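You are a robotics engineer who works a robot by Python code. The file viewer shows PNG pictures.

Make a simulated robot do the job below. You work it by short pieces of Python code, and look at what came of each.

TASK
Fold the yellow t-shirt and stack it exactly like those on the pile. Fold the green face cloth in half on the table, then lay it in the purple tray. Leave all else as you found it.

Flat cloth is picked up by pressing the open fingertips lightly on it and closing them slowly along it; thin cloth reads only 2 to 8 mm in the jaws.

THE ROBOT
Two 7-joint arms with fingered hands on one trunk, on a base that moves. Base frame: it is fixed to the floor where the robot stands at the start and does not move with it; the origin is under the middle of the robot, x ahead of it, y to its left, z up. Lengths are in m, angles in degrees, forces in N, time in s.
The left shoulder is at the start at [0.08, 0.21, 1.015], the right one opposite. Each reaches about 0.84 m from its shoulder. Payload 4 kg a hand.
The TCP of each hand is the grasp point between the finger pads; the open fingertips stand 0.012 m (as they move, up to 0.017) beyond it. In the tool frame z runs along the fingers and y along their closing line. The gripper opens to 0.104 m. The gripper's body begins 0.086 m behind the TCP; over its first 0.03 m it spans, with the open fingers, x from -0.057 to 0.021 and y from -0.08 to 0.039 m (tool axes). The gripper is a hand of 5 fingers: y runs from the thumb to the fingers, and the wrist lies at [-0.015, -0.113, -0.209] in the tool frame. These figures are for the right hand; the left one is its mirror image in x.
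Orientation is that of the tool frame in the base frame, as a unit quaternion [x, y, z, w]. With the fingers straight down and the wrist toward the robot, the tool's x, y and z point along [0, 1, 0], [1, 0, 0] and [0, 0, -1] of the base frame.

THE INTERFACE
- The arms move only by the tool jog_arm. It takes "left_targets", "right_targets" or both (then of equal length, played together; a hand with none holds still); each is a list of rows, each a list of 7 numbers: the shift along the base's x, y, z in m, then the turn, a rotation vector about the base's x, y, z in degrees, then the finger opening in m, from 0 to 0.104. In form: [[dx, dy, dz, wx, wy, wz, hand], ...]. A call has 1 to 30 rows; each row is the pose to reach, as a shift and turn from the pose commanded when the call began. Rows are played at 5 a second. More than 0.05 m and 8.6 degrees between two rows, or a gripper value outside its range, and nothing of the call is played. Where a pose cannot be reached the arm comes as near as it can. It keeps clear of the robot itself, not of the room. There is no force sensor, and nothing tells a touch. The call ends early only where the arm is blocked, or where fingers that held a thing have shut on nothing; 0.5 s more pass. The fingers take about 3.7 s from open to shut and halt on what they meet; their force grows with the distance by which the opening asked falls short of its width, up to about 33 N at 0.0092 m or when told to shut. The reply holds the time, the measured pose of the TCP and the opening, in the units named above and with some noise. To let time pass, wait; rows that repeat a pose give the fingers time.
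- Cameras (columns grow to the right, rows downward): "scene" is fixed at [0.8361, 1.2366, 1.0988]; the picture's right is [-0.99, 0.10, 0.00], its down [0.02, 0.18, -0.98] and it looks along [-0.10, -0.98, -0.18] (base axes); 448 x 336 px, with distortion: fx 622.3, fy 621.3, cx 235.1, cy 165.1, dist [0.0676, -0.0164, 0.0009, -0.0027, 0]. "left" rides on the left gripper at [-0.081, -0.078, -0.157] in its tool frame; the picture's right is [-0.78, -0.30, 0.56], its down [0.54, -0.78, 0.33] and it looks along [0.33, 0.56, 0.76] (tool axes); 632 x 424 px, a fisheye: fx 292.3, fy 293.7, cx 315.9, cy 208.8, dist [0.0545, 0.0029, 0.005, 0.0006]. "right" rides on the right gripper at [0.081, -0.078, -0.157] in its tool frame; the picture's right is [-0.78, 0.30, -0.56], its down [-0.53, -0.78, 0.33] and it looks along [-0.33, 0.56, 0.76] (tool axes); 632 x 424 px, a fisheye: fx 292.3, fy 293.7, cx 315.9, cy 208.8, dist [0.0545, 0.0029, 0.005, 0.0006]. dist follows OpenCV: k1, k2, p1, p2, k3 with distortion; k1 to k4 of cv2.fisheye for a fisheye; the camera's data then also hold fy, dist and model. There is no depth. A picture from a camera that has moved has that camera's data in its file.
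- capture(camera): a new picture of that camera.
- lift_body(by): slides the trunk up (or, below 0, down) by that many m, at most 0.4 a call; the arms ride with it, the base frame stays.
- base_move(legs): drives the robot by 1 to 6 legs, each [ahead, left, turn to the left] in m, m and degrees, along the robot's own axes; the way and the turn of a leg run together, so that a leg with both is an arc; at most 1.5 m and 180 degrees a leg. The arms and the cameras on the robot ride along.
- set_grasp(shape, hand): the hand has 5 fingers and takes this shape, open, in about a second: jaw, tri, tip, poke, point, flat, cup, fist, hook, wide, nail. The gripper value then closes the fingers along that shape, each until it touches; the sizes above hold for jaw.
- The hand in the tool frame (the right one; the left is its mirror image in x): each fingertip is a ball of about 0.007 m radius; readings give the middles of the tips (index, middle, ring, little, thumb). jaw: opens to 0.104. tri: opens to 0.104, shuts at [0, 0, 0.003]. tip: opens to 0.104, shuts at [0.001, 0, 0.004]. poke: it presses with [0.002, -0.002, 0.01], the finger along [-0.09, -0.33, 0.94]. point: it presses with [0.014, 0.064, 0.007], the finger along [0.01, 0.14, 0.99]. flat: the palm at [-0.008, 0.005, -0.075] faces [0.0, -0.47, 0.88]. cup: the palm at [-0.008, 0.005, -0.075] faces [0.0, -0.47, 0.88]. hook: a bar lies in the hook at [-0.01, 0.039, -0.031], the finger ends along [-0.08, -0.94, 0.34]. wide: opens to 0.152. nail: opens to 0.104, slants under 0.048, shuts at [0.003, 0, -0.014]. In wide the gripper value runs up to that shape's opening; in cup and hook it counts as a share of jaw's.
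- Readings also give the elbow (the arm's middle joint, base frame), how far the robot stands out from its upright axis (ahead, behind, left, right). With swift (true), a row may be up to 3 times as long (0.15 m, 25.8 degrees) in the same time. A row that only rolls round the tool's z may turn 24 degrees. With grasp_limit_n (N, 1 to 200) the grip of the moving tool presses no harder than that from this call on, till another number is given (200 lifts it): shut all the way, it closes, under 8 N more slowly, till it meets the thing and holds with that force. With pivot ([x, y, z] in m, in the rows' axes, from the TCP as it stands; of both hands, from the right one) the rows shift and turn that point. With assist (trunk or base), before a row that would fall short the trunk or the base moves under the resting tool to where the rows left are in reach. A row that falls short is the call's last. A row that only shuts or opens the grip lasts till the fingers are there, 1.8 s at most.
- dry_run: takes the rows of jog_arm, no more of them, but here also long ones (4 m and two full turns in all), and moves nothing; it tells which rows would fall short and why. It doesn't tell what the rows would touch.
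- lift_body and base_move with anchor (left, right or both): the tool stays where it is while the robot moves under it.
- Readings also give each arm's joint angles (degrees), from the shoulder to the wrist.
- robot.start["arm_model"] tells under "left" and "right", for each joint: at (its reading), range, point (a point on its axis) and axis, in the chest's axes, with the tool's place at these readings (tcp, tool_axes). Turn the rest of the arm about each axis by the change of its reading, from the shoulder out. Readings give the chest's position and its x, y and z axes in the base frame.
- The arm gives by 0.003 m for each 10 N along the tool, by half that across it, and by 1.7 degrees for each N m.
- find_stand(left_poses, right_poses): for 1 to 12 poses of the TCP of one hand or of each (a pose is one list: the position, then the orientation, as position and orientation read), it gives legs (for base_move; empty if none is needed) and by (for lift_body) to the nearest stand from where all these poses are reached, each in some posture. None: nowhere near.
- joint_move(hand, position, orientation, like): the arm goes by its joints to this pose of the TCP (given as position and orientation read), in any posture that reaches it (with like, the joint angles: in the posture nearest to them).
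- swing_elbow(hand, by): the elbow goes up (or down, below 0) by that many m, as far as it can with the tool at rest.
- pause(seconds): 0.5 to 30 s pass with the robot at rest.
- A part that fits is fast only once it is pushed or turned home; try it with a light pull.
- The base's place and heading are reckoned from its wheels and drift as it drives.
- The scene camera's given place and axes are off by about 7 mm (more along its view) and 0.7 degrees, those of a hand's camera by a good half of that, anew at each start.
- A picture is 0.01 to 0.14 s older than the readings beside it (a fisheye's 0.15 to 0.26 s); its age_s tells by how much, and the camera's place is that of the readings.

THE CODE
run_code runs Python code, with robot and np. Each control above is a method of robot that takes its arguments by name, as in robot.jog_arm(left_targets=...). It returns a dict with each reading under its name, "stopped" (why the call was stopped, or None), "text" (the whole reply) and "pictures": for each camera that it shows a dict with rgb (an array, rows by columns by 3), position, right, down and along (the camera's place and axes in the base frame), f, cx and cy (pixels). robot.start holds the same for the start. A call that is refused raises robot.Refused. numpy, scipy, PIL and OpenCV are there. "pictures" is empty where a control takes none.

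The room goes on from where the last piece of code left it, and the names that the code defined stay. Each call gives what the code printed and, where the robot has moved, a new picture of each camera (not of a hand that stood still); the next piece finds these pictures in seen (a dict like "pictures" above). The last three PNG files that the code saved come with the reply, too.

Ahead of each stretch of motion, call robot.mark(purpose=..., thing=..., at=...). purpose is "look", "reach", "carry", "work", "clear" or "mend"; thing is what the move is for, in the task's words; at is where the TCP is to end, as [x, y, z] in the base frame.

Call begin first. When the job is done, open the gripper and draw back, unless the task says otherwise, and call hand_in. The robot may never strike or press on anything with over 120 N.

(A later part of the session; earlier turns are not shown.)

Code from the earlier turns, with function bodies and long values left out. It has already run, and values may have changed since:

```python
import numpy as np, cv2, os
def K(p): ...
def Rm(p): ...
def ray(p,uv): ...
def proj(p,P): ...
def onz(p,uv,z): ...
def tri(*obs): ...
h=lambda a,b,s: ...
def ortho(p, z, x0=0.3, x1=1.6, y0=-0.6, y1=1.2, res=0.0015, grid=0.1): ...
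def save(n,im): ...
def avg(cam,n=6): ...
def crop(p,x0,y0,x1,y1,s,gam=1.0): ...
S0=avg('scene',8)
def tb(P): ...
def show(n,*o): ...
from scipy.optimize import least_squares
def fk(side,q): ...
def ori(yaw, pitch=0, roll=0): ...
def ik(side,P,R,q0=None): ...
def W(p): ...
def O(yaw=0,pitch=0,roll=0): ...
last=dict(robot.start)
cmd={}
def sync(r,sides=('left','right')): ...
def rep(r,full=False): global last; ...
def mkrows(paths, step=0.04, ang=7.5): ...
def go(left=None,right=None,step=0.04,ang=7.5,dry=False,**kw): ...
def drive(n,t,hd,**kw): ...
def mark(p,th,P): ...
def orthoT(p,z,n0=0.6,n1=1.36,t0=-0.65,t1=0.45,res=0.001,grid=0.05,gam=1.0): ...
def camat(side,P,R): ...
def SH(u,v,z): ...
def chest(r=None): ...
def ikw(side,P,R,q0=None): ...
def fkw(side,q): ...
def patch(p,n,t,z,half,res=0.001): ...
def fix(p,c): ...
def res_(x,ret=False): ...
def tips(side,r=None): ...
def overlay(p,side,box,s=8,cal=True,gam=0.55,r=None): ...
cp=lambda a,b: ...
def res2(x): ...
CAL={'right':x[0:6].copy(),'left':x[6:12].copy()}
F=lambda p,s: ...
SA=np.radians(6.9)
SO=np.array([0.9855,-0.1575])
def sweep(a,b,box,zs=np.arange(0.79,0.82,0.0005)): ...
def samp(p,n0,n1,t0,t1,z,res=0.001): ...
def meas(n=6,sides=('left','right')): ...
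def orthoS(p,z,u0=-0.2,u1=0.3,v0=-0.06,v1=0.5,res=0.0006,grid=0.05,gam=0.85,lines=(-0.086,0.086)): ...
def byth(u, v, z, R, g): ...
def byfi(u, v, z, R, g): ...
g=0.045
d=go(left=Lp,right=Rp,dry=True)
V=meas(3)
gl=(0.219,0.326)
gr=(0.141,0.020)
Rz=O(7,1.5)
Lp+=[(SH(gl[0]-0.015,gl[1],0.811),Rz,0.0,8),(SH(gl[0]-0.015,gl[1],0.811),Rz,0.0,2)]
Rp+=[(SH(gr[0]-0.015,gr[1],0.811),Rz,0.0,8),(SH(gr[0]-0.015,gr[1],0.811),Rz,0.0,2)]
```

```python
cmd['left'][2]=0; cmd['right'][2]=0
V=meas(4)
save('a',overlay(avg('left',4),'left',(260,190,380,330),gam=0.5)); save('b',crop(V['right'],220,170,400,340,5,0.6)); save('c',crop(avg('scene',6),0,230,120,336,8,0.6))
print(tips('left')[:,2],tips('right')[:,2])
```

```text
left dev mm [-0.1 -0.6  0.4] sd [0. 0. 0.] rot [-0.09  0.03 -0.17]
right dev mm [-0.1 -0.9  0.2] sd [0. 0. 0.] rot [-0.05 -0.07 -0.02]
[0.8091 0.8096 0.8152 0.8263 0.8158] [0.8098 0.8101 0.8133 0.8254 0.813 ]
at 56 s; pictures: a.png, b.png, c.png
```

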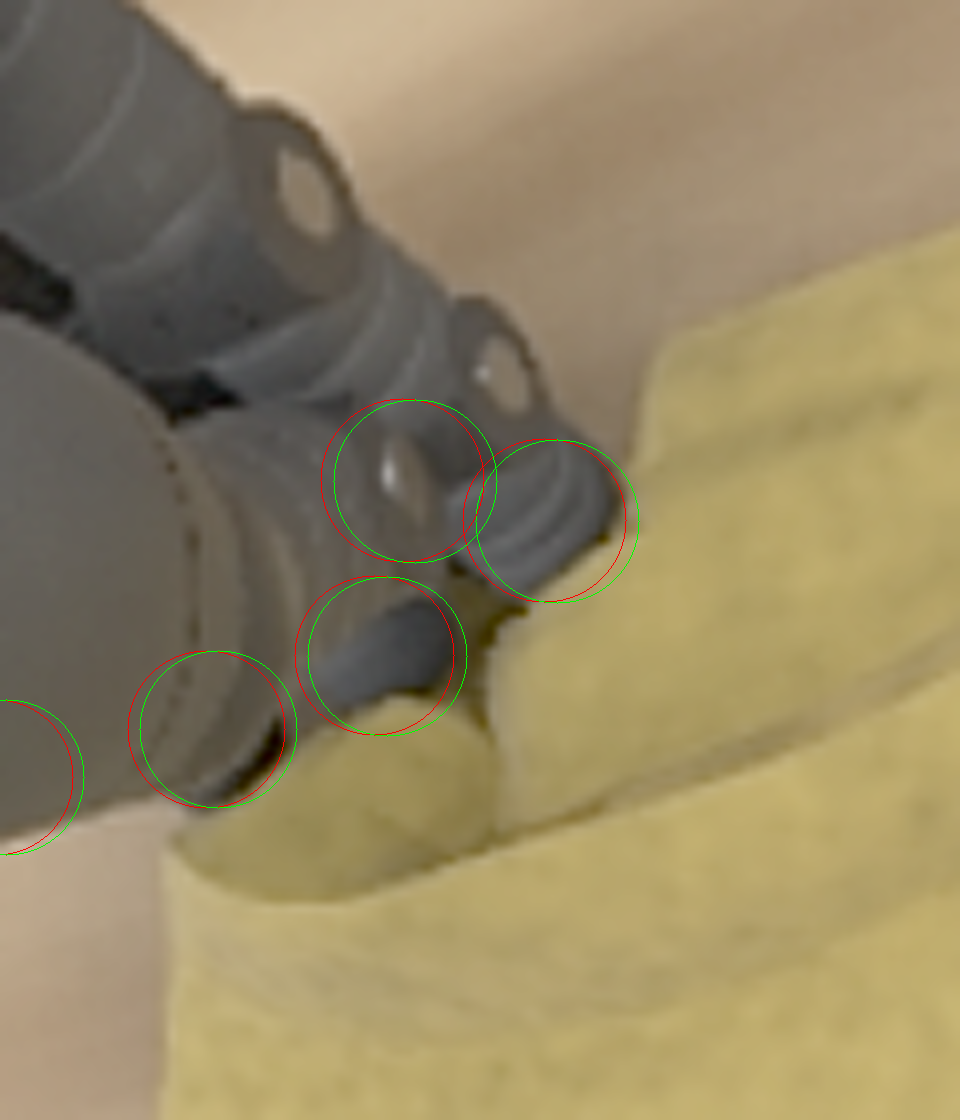

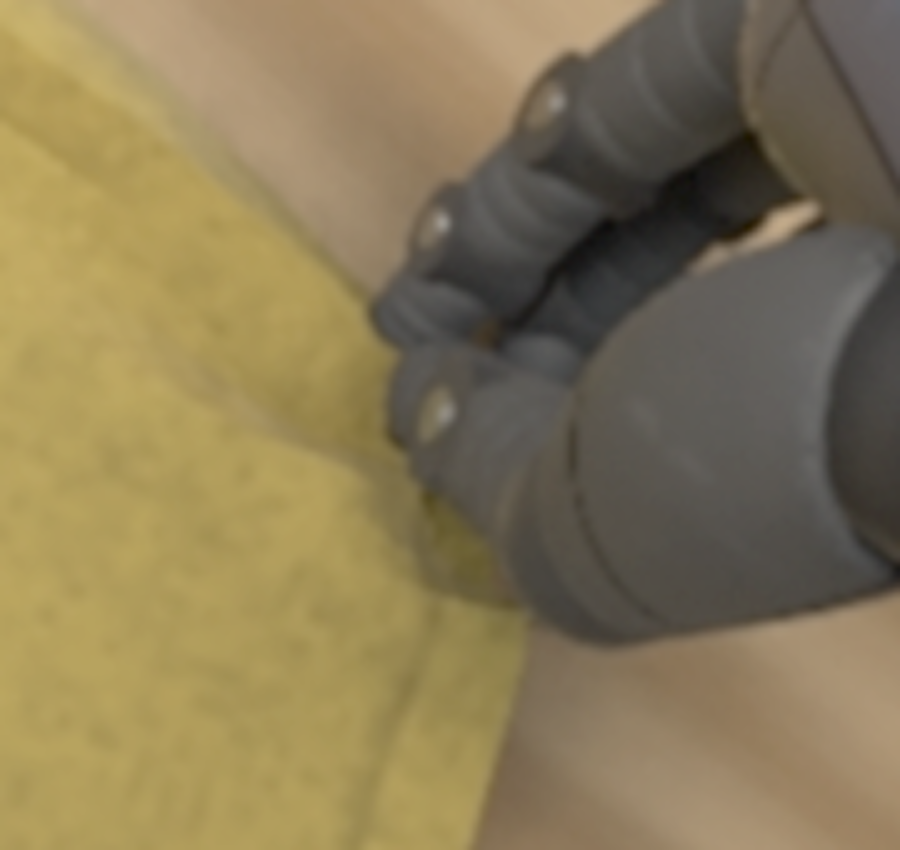

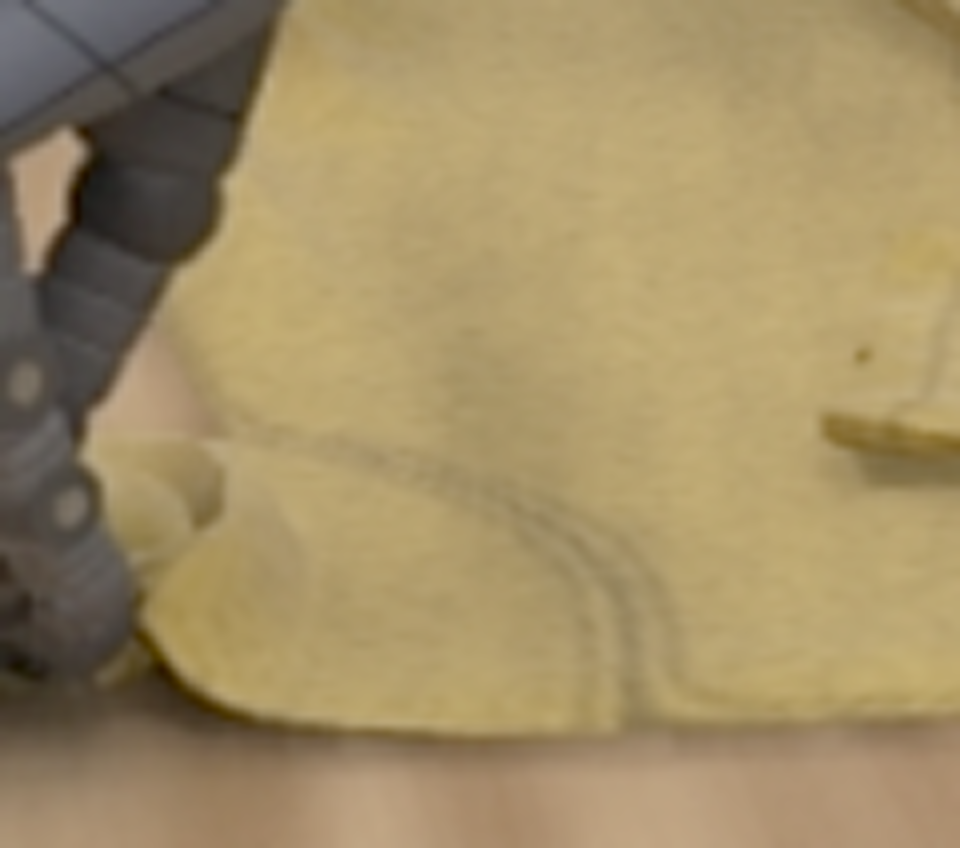

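```python
mark('mend','yellow t-shirt',SH(0.202,0.326,0.834))
go(left=[(SH(0.202,0.326,0.834),Rz,0.0,3)])
save('a',crop(avg('left',2),250,150,450,340,5,0.6)); save('c',crop(avg('scene',2),0,230,120,336,8,0.6))
print(last['left_fingertips'],last['right_fingertips'])
```

```text
t 57.8 stopped None
  left [1.1471 0.19   0.8335] cmd [1.1469 0.1904 0.834 ] w 0.0 elbow [0.7569 0.3272 1.059 ] [25.5, 79.0, -85.7, 49.0, 56.0, -53.7, 38.7]
  right [ 1.1086 -0.1216  0.8131] cmd [ 1.1086 -0.1208  0.8129] w 0.0013 elbow [ 0.7639 -0.3518  1.026 ] [19.6, 72.7, -81.7, 58.4, 48.0, -55.4, 38.6]
[[-0.008, 0.0027, 0.0034], [0.0119, 0.0008, 0.0047], [0.0271, 0.0002, -0.0009], [0.0426, 0.0011, -0.0118], [0.0016, 0.012, -0.0015]] [[0.0082, 0.0106, 0.0054], [-0.0109, 0.0076, 0.0033], [-0.027, 0.0031, 0.0002], [-0.0417, 0.0046, -0.012], [0.0021, 0.0019, -0.0005]]
at 60 s; pictures: scene, left, a.png, c.png
```

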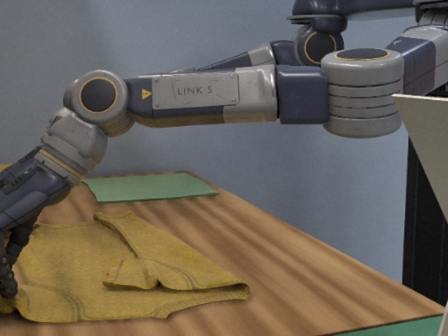

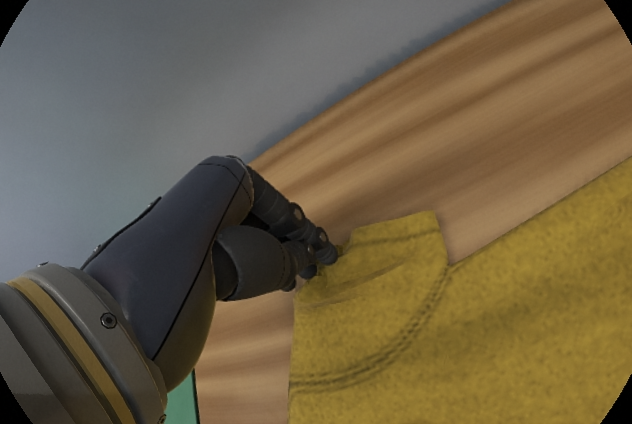

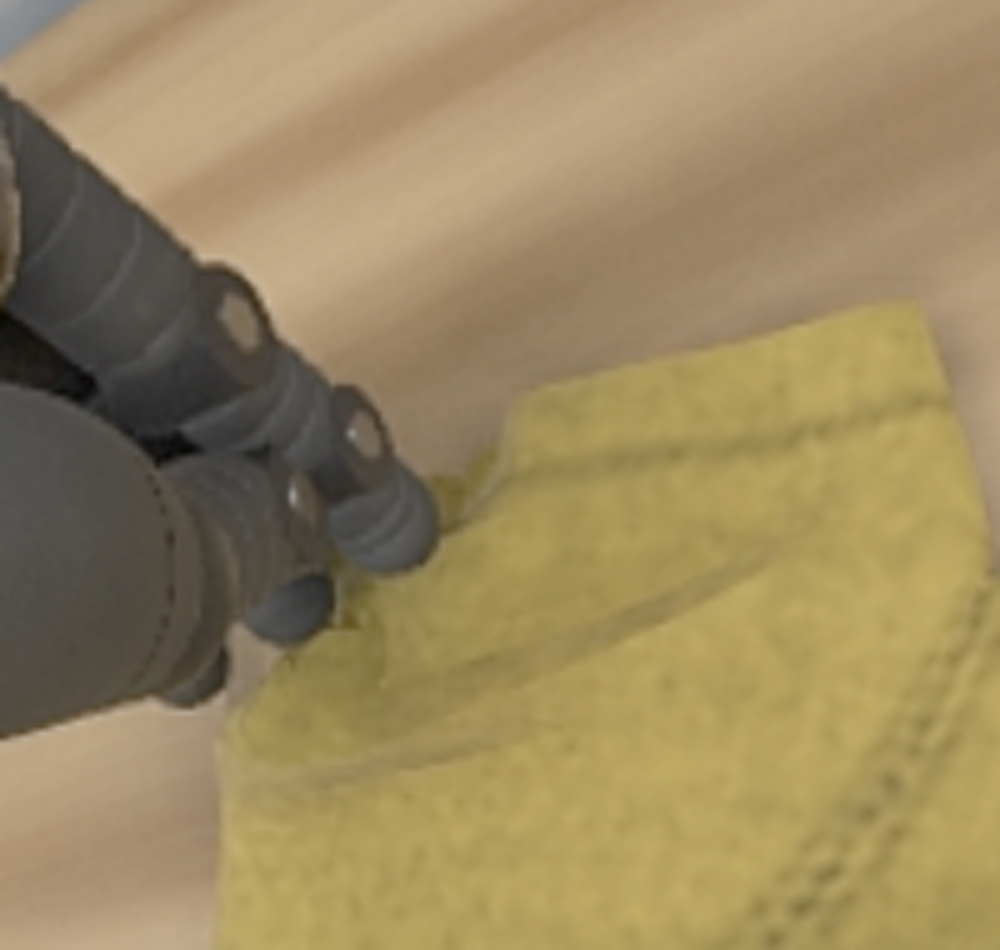

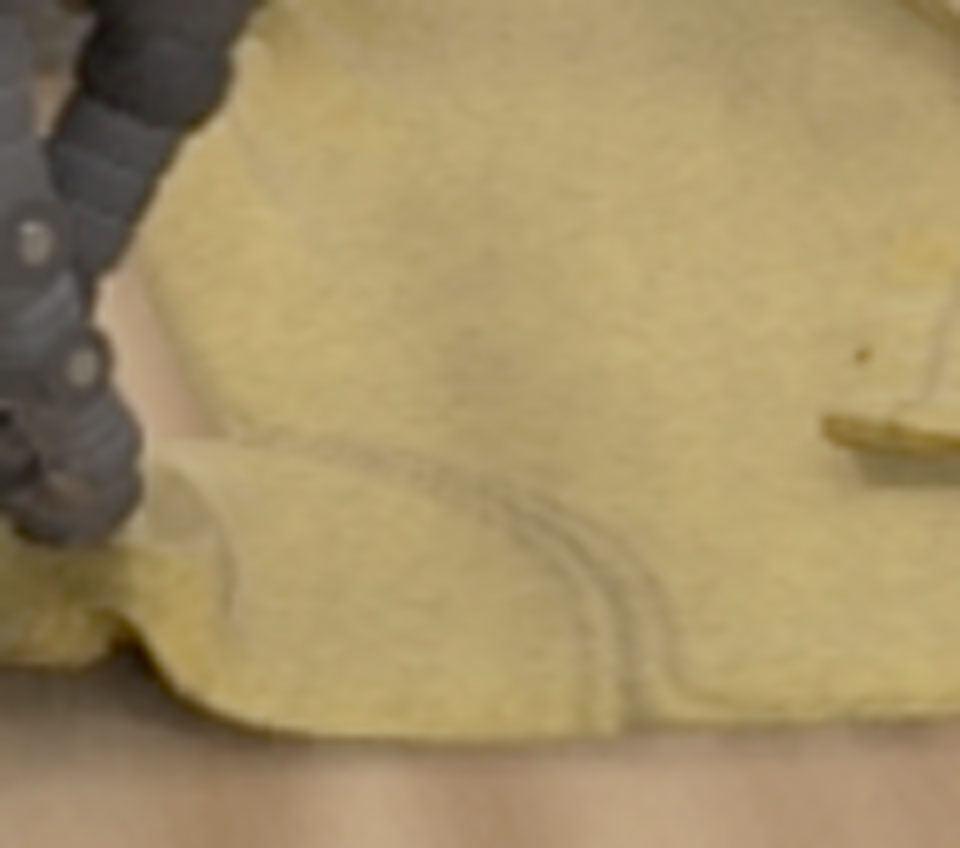

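```python
mark('mend','yellow t-shirt',SH(0.200,0.318,0.811))
go(left=[(SH(0.200,0.318,0.832),Rz,0.042,7)],right=[(cmd['right'][0],cmd['right'][1],0.0,7)],grasp_limit_n=10)
V['left']=F(avg('left',2),'left')
save('a',orthoS(V['left'],0.806,0.05,0.30,0.2,0.42,0.0003,0.02)); save('c',crop(avg('scene',2),0,230,120,336,8,0.6))
print(last['left_fingertips'],last['right_fingertips'])
```

```text
t 63.1 stopped None
  left [1.146  0.1814 0.8319] cmd [1.1458 0.1822 0.832 ] w 0.0405 elbow [0.7589 0.3235 1.058 ] [24.7, 78.8, -85.7, 49.3, 55.3, -54.0, 39.9]
  right [ 1.1084 -0.1214  0.8135] cmd [ 1.1086 -0.1208  0.8129] w 0.0004 elbow [ 0.7639 -0.3518  1.026 ] [19.6, 72.7, -81.7, 58.5, 48.0, -55.5, 38.6]
[[-0.007, 0.0289, 0.0043], [0.0117, 0.0279, 0.0045], [0.028, 0.0292, -0.0003], [0.0415, 0.0308, -0.0118], [0.0016, -0.0306, 0.0022]] [[0.007, 0.0125, 0.0047], [-0.011, 0.0071, 0.0041], [-0.027, 0.0031, 0.0002], [-0.0422, 0.0043, -0.0119], [0.0014, 0.0022, 0.0006]]
at 63 s; pictures: scene, left, a.png, c.png
```

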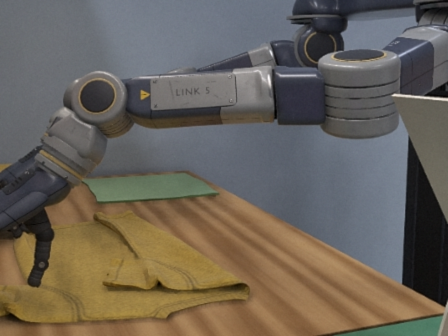

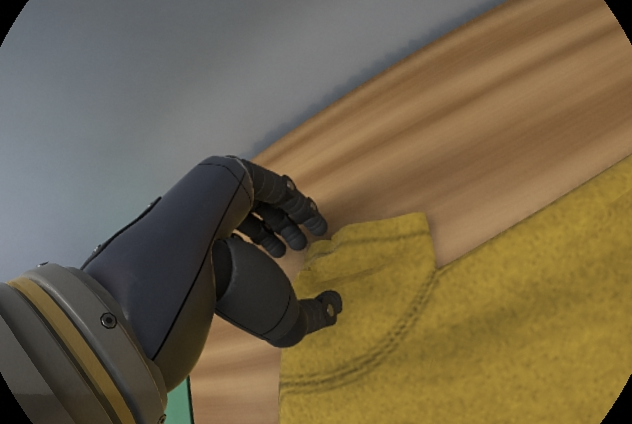

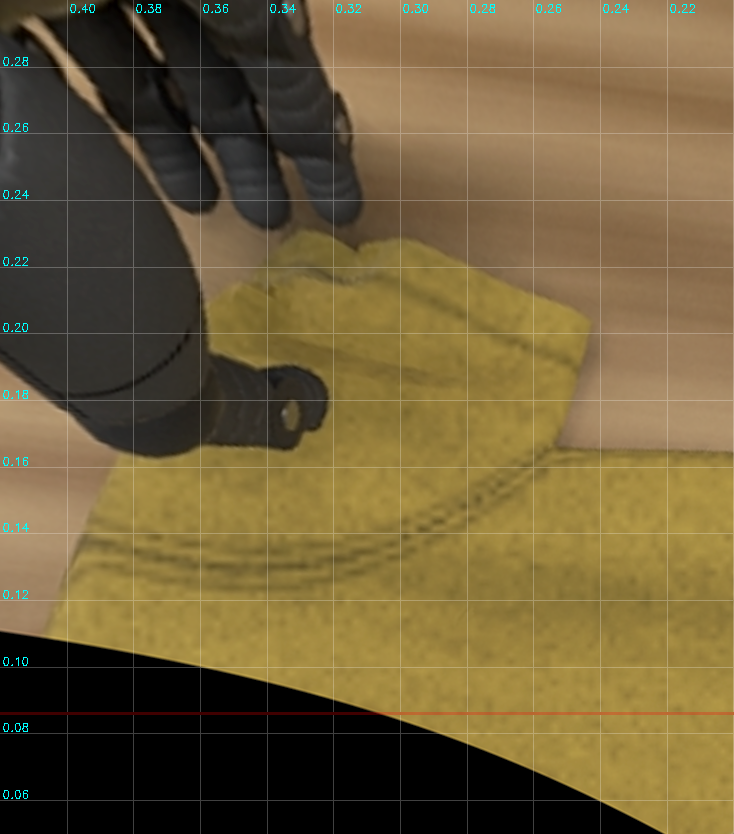

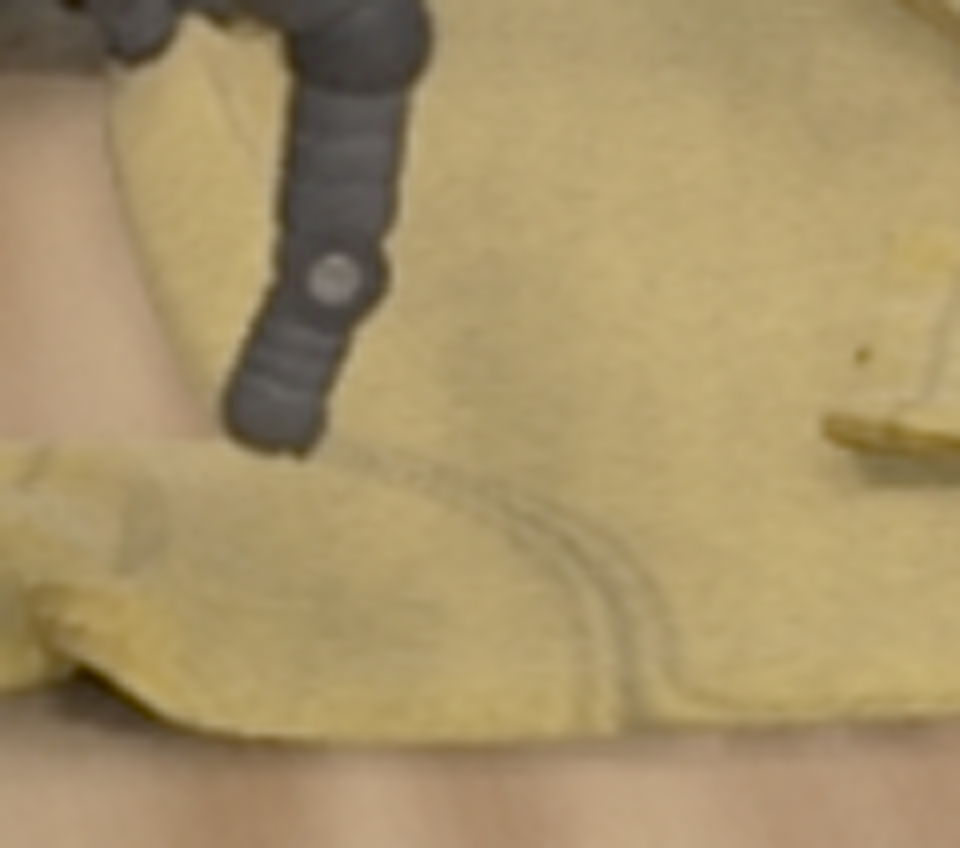

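```python
gl=(0.202,0.319); Rl=O(7,3.5)
mark('mend','yellow t-shirt',SH(gl[0]-0.012,gl[1],0.811))
Lp=[(SH(*gl,0.819),Rl,0.038,2),(SH(*gl,0.811),Rl,0.038,2),(SH(gl[0]-0.012,gl[1],0.811),Rl,0.0,10),(SH(gl[0]-0.012,gl[1],0.811),Rl,0.0,2)]
try: go(left=Lp,grasp_limit_n=10)
except RuntimeError: pass
print(last['left_fingertips'],last['right_fingertips']); print(tips('left')[:,2],tips('right')[:,2])
save('a',crop(avg('left',2),250,150,450,340,5,0.6)); save('c',crop(avg('scene',2),0,230,120,336,8,0.6))
```

```text
t 66.5 stopped None
  left [1.1363 0.1813 0.8119] cmd [1.1358 0.182  0.811 ] w 0.011 elbow [0.7494 0.3336 1.0461] [27.4, 76.3, -88.2, 54.0, 50.3, -51.2, 45.2]
  right [ 1.1083 -0.1215  0.8135] cmd [ 1.1086 -0.1208  0.8129] w 0.0004 elbow [ 0.7639 -0.3518  1.026 ] [19.6, 72.7, -81.7, 58.4, 48.0, -55.4, 38.5]
[[-0.0061, 0.0098, 0.0026], [0.0108, 0.0112, 0.0031], [0.0274, 0.0072, -0.0002], [0.0425, 0.0087, -0.0122], [-0.0011, -0.0067, 0.0006]] [[0.007, 0.0125, 0.0047], [-0.011, 0.0071, 0.0041], [-0.027, 0.0031, 0.0002], [-0.0422, 0.0043, -0.0119], [0.0013, 0.0009, -0.0001]]
[0.8099 0.8095 0.8125 0.8245 0.8109] [0.8092 0.8096 0.8133 0.8254 0.8136]
at 67 s; pictures: scene, left, a.png, c.png
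```

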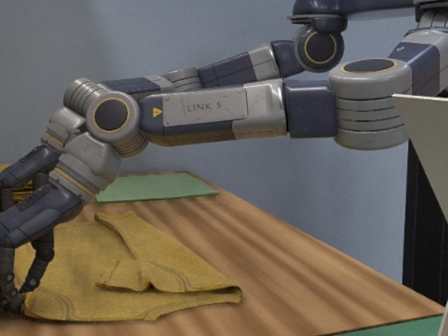

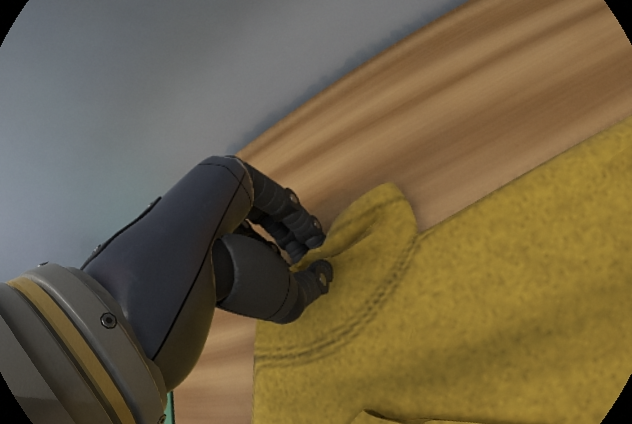

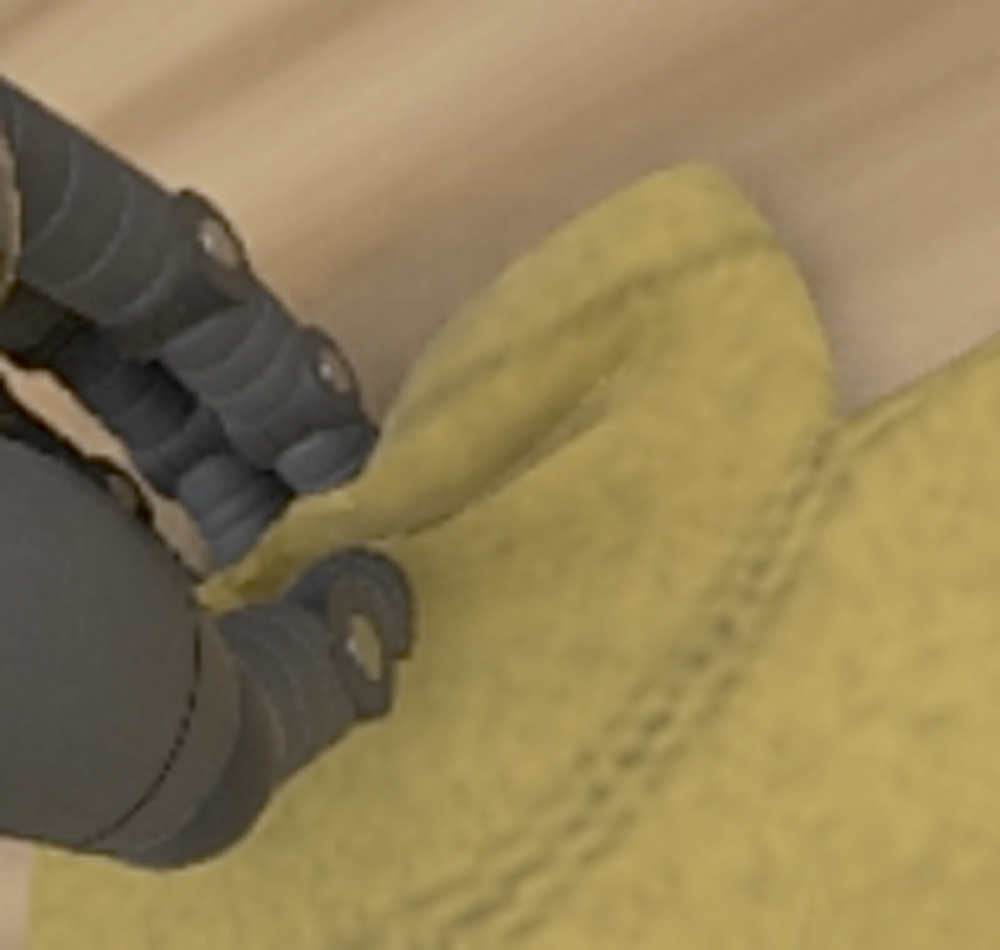

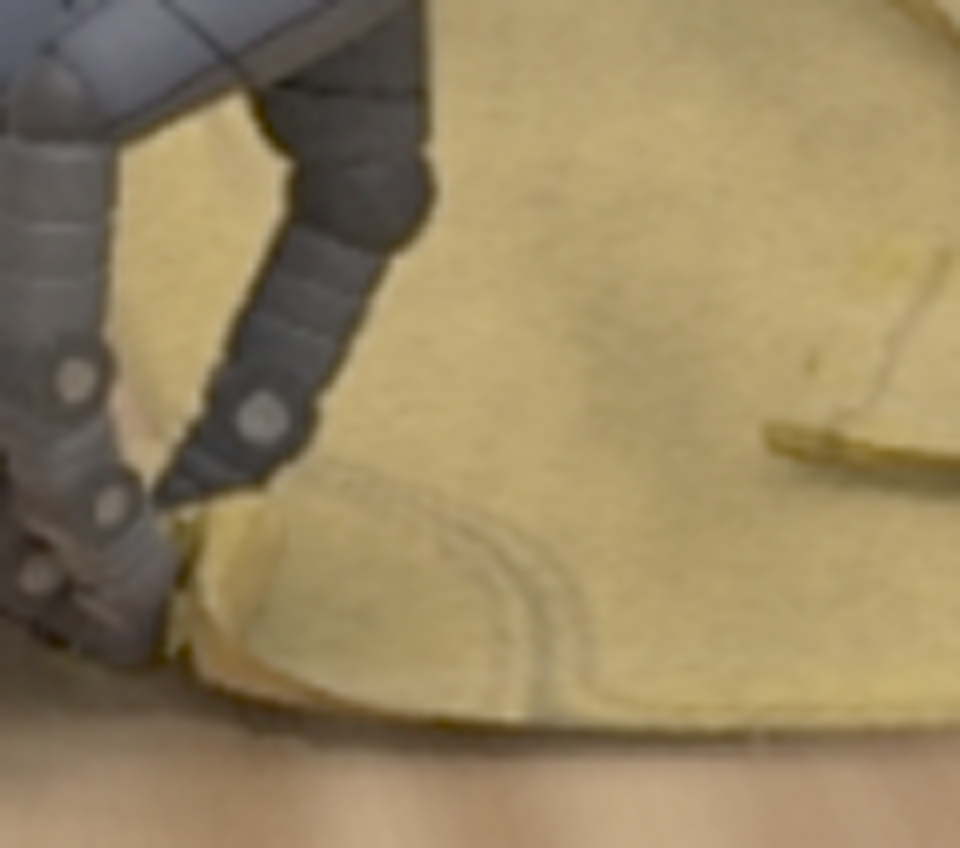

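```python
Lp=[(SH(0.186,0.319,0.826),O(7,4),0,2),(SH(0.168,0.319,0.856),O(7,8),0,2),(SH(0.135,0.319,0.878),O(7,14),0,3)]
Rp=[(SH(0.124,0.021,0.823),O(7,4),0,2),(SH(0.116,0.020,0.840),O(7,9),0,2),(SH(0.100,0.019,0.852),O(7,18),0,3)]
mark('work','yellow t-shirt',Lp[-1][0]); go(left=Lp,right=Rp)
V=meas(2); Sc=avg('scene',2); save('a',orthoS(V['left'],0.806)); save('b',orthoS(V['right'],0.806)); save('c',crop(Sc,0,130,380,336,3,0.8))
```

```text
t 68.6 stopped None
  left [1.0817 0.1748 0.8777] cmd [1.0812 0.1754 0.878 ] w 0.0068 elbow [0.7105 0.3881 1.059 ] [40.4, 78.7, -90.0, 83.2, 35.1, -58.9, 62.9]
  right [ 1.0824 -0.1269  0.8512] cmd [ 1.0825 -0.1266  0.852 ] w 0.0004 elbow [ 0.7261 -0.401   1.003 ] [32.0, 67.8, -85.4, 81.9, 24.1, -53.1, 56.4]
left dev mm [ 0.1 -0.4  0.1] sd [0. 0. 0.] rot [-0.06  0.22 -0.22]
right dev mm [-0.5 -0.6 -1.1] sd [0. 0. 0.] rot [-0.03 -0.06  0.09]
at 69 s; pictures: scene, right, left, a.png, b.png, c.png
```

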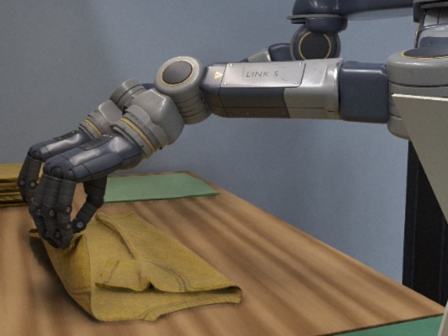

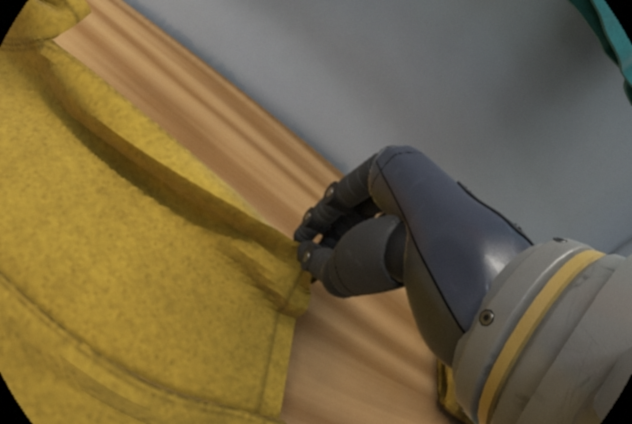

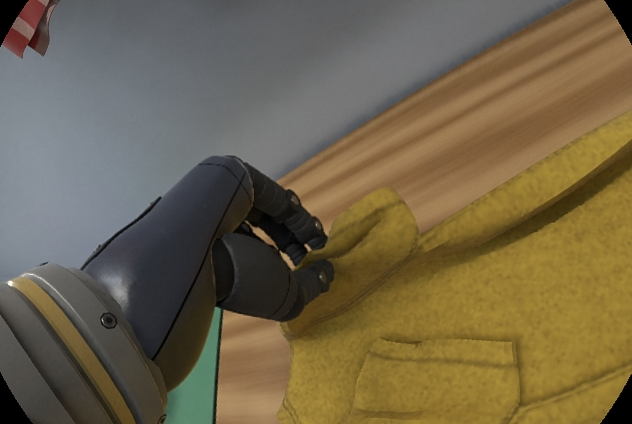

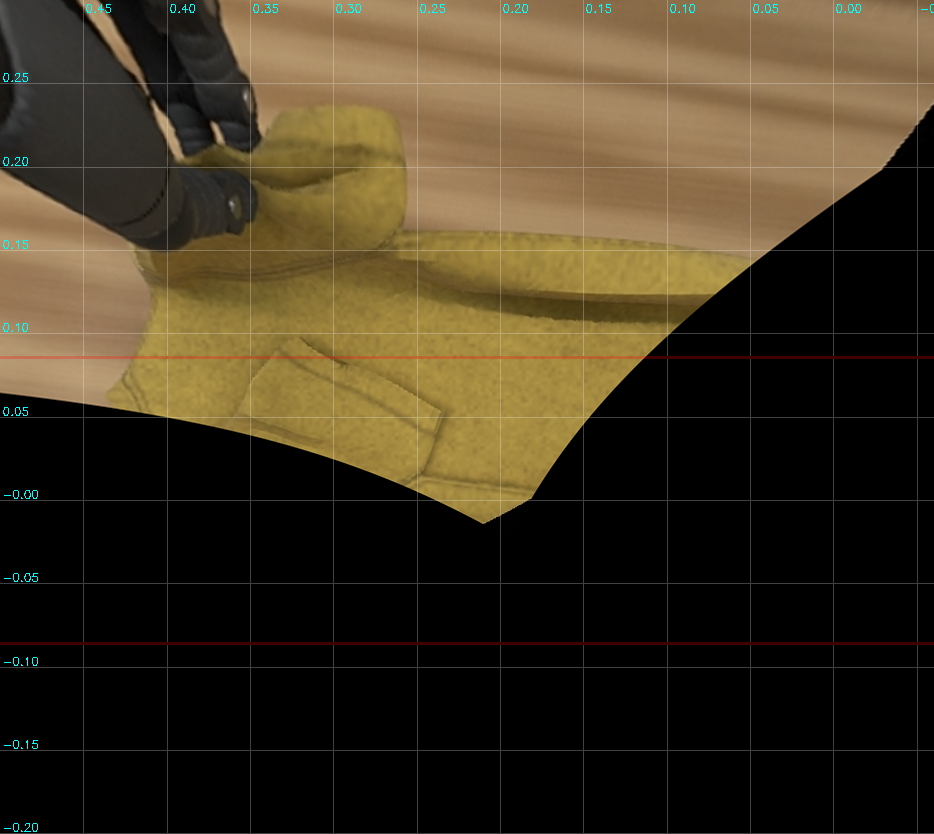

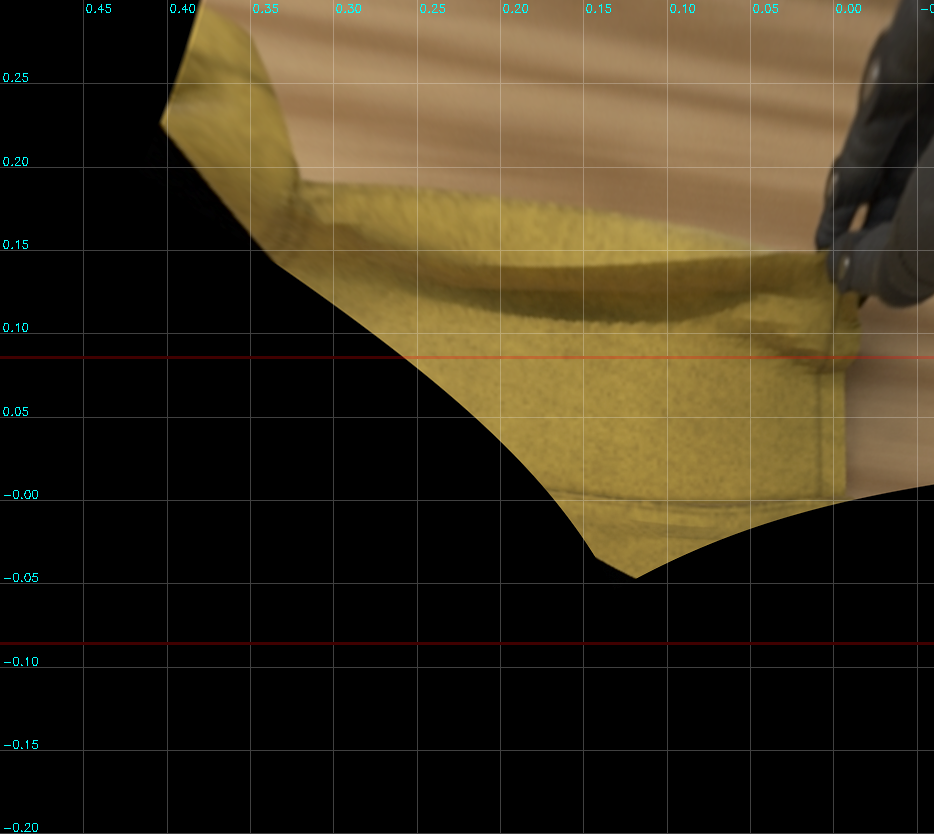

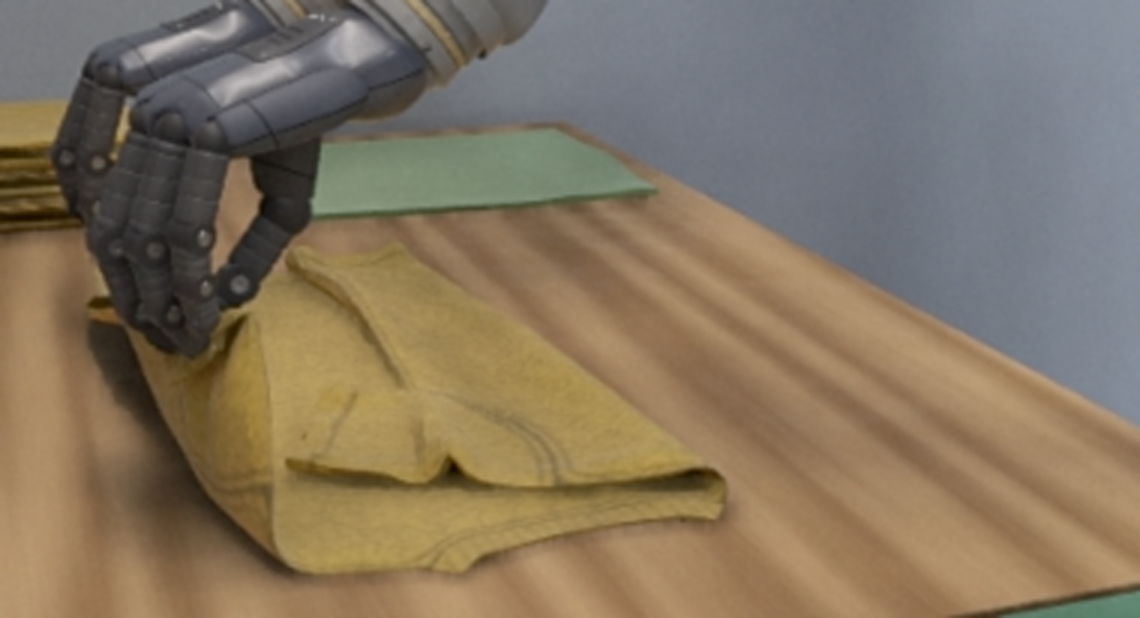

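```python
Lp=[(SH(0.105,0.320,0.881),O(7,22),0,2),(SH(0.070,0.321,0.868),O(7,32),0,3)]
Rp=[(SH(0.084,0.017,0.853),O(7,27),0,2),(SH(0.064,0.015,0.846),O(7,38),0,3)]
mark('work','yellow t-shirt',Lp[-1][0]); go(left=Lp,right=Rp)
V=meas(2); Sc=avg('scene',2); save('a',orthoS(V['left'],0.808)); save('b',orthoS(V['right'],0.808)); save('c',crop(Sc,0,130,380,336,3,0.8))
```

```text
t 70.4 stopped None
  left [1.0164 0.1687 0.8679] cmd [1.0164 0.1696 0.868 ] w 0.0068 elbow [0.6494 0.414  0.999 ] [53.0, 65.7, -101.6, 104.7, -5.2, -62.5, 83.6]
  right [ 1.0468 -0.1352  0.846 ] cmd [ 1.0472 -0.1349  0.846 ] w 0.0004 elbow [ 0.6442 -0.4128  0.92  ] [45.7, 48.5, -91.8, 94.5, -18.3, -44.7, 71.8]
left dev mm [ 0.5 -1.2 -0.8] sd [0. 0. 0.] rot [ 0.17  0.02 -0.18]
right dev mm [-0.2 -0.5 -1.5] sd [0. 0. 0.] rot [-0.06  0.1   0.03]
at 71 s; pictures: scene, right, left, a.png, b.png, c.png
```

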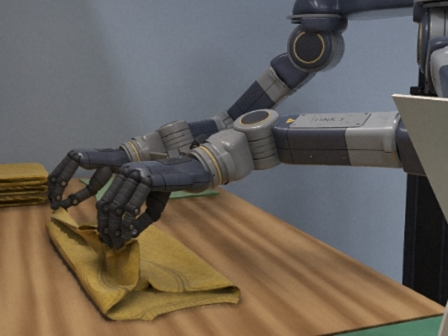

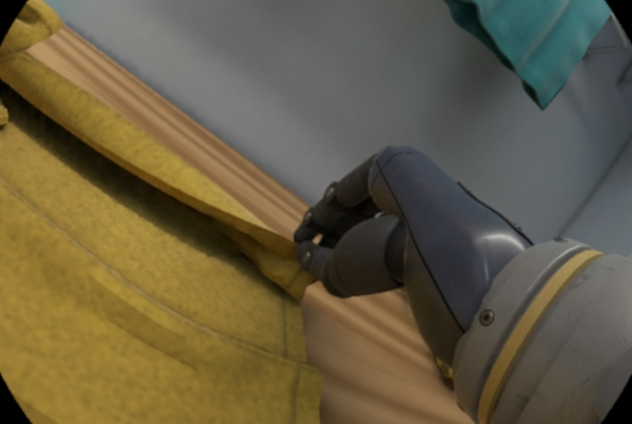

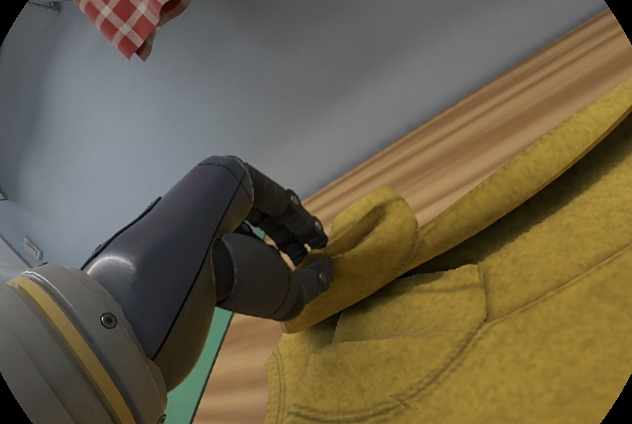

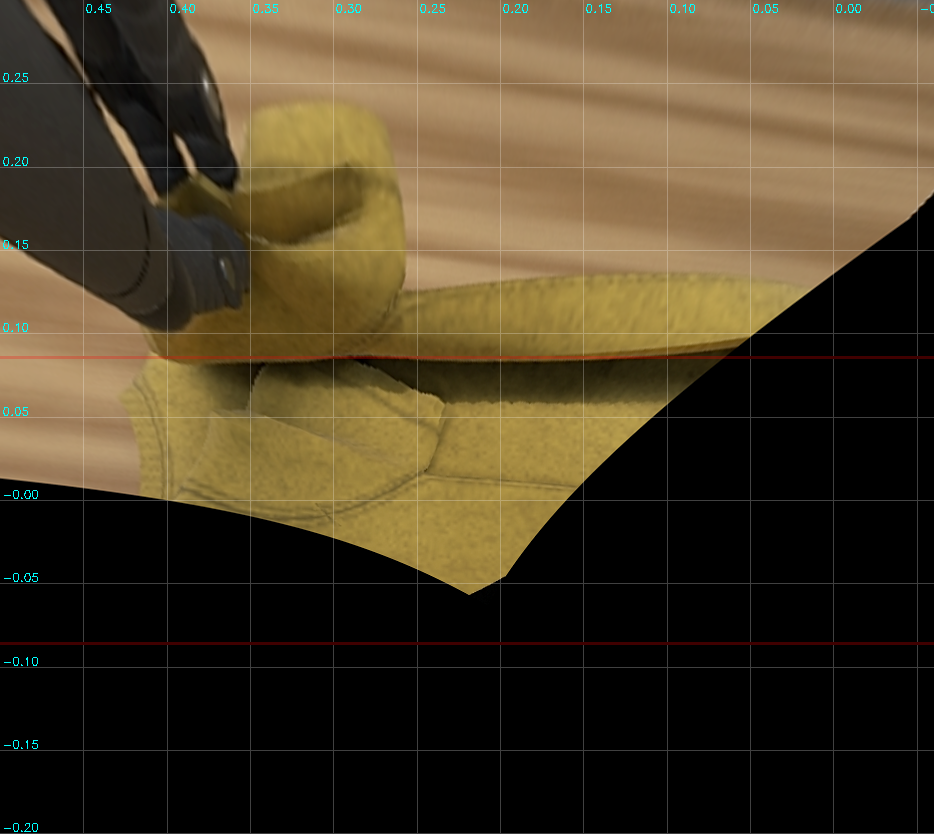

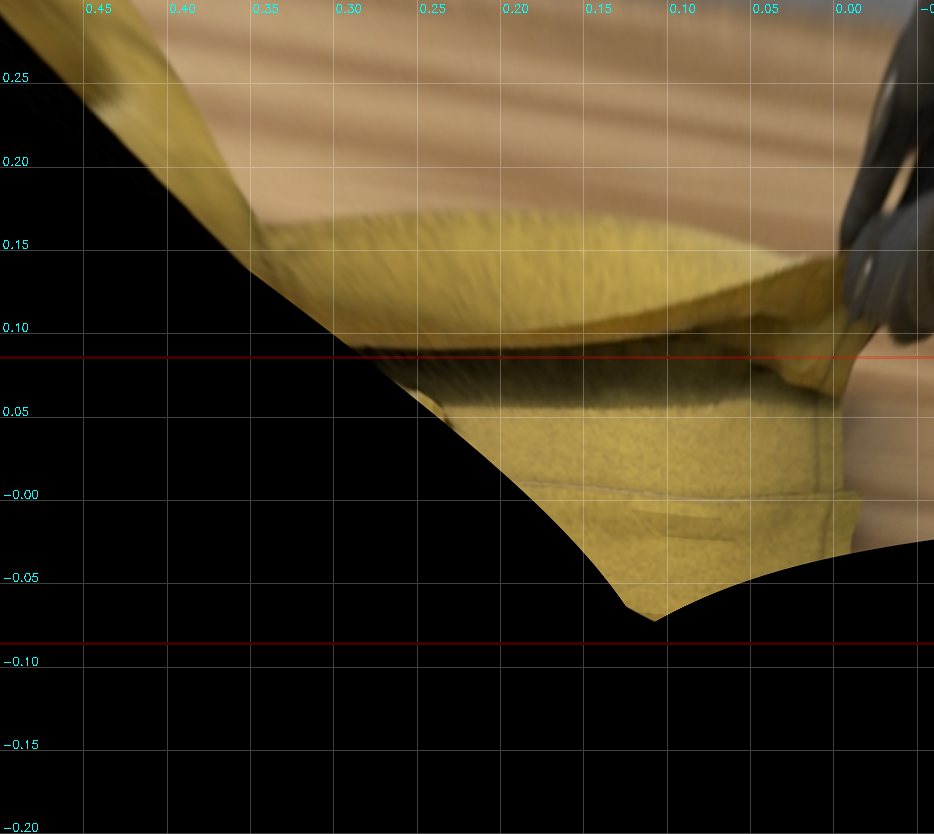

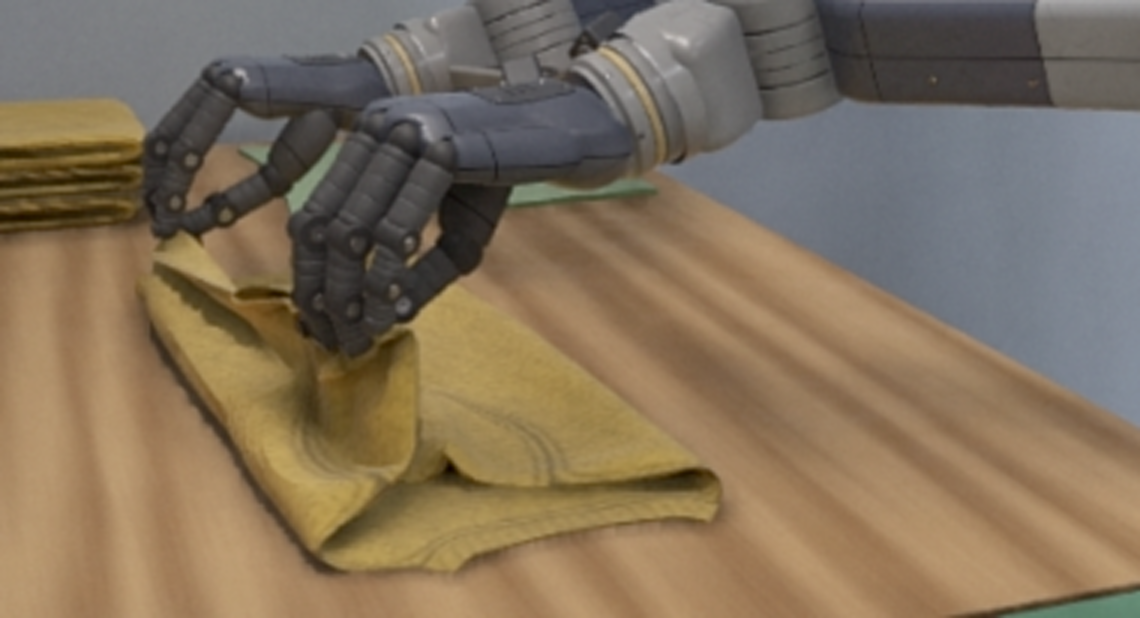

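```python
sp=[((530,633),(0.823,-0.177)),((797,720),(0.756,0.062)),((981,762),(0.688,0.145)),((748,908),(0.879,0.280)),((495,965),(0.985,0.288)),((232,972),(1.074,0.260)),((868,838),(0.80,0.227)),((82,857),(1.114,0.124))]
uvS=np.array([h(*a,3) for a,b in sp]); PS=np.array([W([*b,0.805]) for a,b in sp])
s=least_squares(lambda c:np.r_[(proj(fix(S0,c),PS)-uvS).ravel()/1.5,c[:3]/0.012,c[3:]/0.008],np.zeros(6),x_scale=0.001); CAL['scene']=s.x; print(s.x,s.fun.round(1))
def toS(P):
    q=tb(P); d=q[...,:2]-SO; return np.stack([d[...,0]*np.cos(SA)+d[...,1]*np.sin(SA),-d[...,0]*np.sin(SA)+d[...,1]*np.cos(SA),q[...,2]],-1)
Sf=F(Sc,'scene'); c3=lambda a,b:(a/3-.33,130+b/3-.33)
print('far fold',toS(onz(Sf,[c3(322,555),c3(225,425),c3(175,355),c3(140,290)],0.808)))
print('near fold',toS(onz(Sf,[c3(720,490),c3(600,405),c3(480,310)],0.811)))
print('collar',toS(onz(Sf,[c3(460,572),c3(715,520)],0.804)))
save('a',orthoS(Sf,0.808))
```

```text
[-0.0012 -0.0006  0.0048 -0.014  -0.0009  0.0157] [ 1.1 -0.1 -1.   1.1  1.1 -1.4 -0.5  0.5 -0.6 -0.9  0.4 -0.2 -1.4  0.3  0.8  0.8 -0.1 -0.   0.4 -1.8 -0.1  2. ]
far fold [[0.1052 0.404  0.808 ]
 [0.0982 0.2459 0.808 ]
 [0.092  0.1322 0.808 ]
 [0.0792 0.0024 0.808 ]]
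near fold [[-0.0524  0.4279  0.811 ]
 [-0.0556  0.3118  0.811 ]
 [-0.0673  0.1421  0.811 ]]
collar [[ 0.0629  0.4352  0.804 ]
 [-0.0438  0.439   0.804 ]]
at 71 s; pictures: a.png
```

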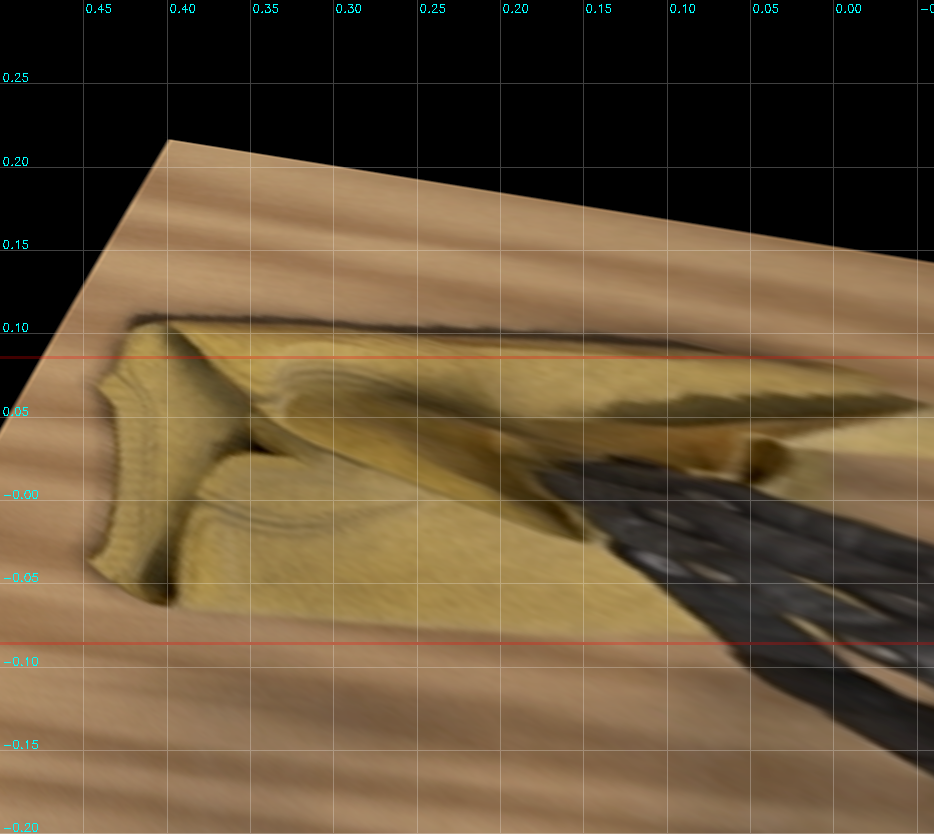

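```python
Lp=[(SH(0.046,0.321,0.852),O(7,32),0,2),(SH(0.024,0.321,0.832),O(7,30),0,3),(SH(0.016,0.321,0.836),O(7,26),0.034,6)]
Rp=[(SH(0.055,0.014,0.838),O(7,35),0,2),(SH(0.047,0.014,0.829),O(7,31),0,3),(SH(0.040,0.014,0.833),O(7,26),0.034,6)]
mark('work','yellow t-shirt',Lp[-1][0]); go(left=Lp,right=Rp)
V=meas(2); Sc=avg('scene',2); save('a',orthoS(V['left'],0.810)); save('b',orthoS(V['right'],0.808)); save('c',crop(Sc,0,130,380,336,3,0.8))
```

```text
t 73.4 stopped None
  left [0.963  0.1627 0.8361] cmd [0.9628 0.1631 0.836 ] w 0.0338 elbow [0.6271 0.4197 0.985 ] [57.8, 62.7, -106.9, 111.8, -4.1, -66.9, 82.6]
  right [ 1.0228 -0.1392  0.8323] cmd [ 1.0235 -0.1388  0.833 ] w 0.0333 elbow [ 0.6636 -0.4281  0.95  ] [45.1, 55.8, -93.2, 97.8, 1.4, -52.8, 65.0]
left dev mm [ 0.2 -0.4  0.3] sd [0. 0. 0.] rot [-0.01 -0.18 -0.14]
right dev mm [-0.8 -0.4 -1. ] sd [0. 0. 0.] rot [ 0.03 -0.42  0.02]
at 73 s; pictures: scene, right, left, a.png, b.png, c.png
```

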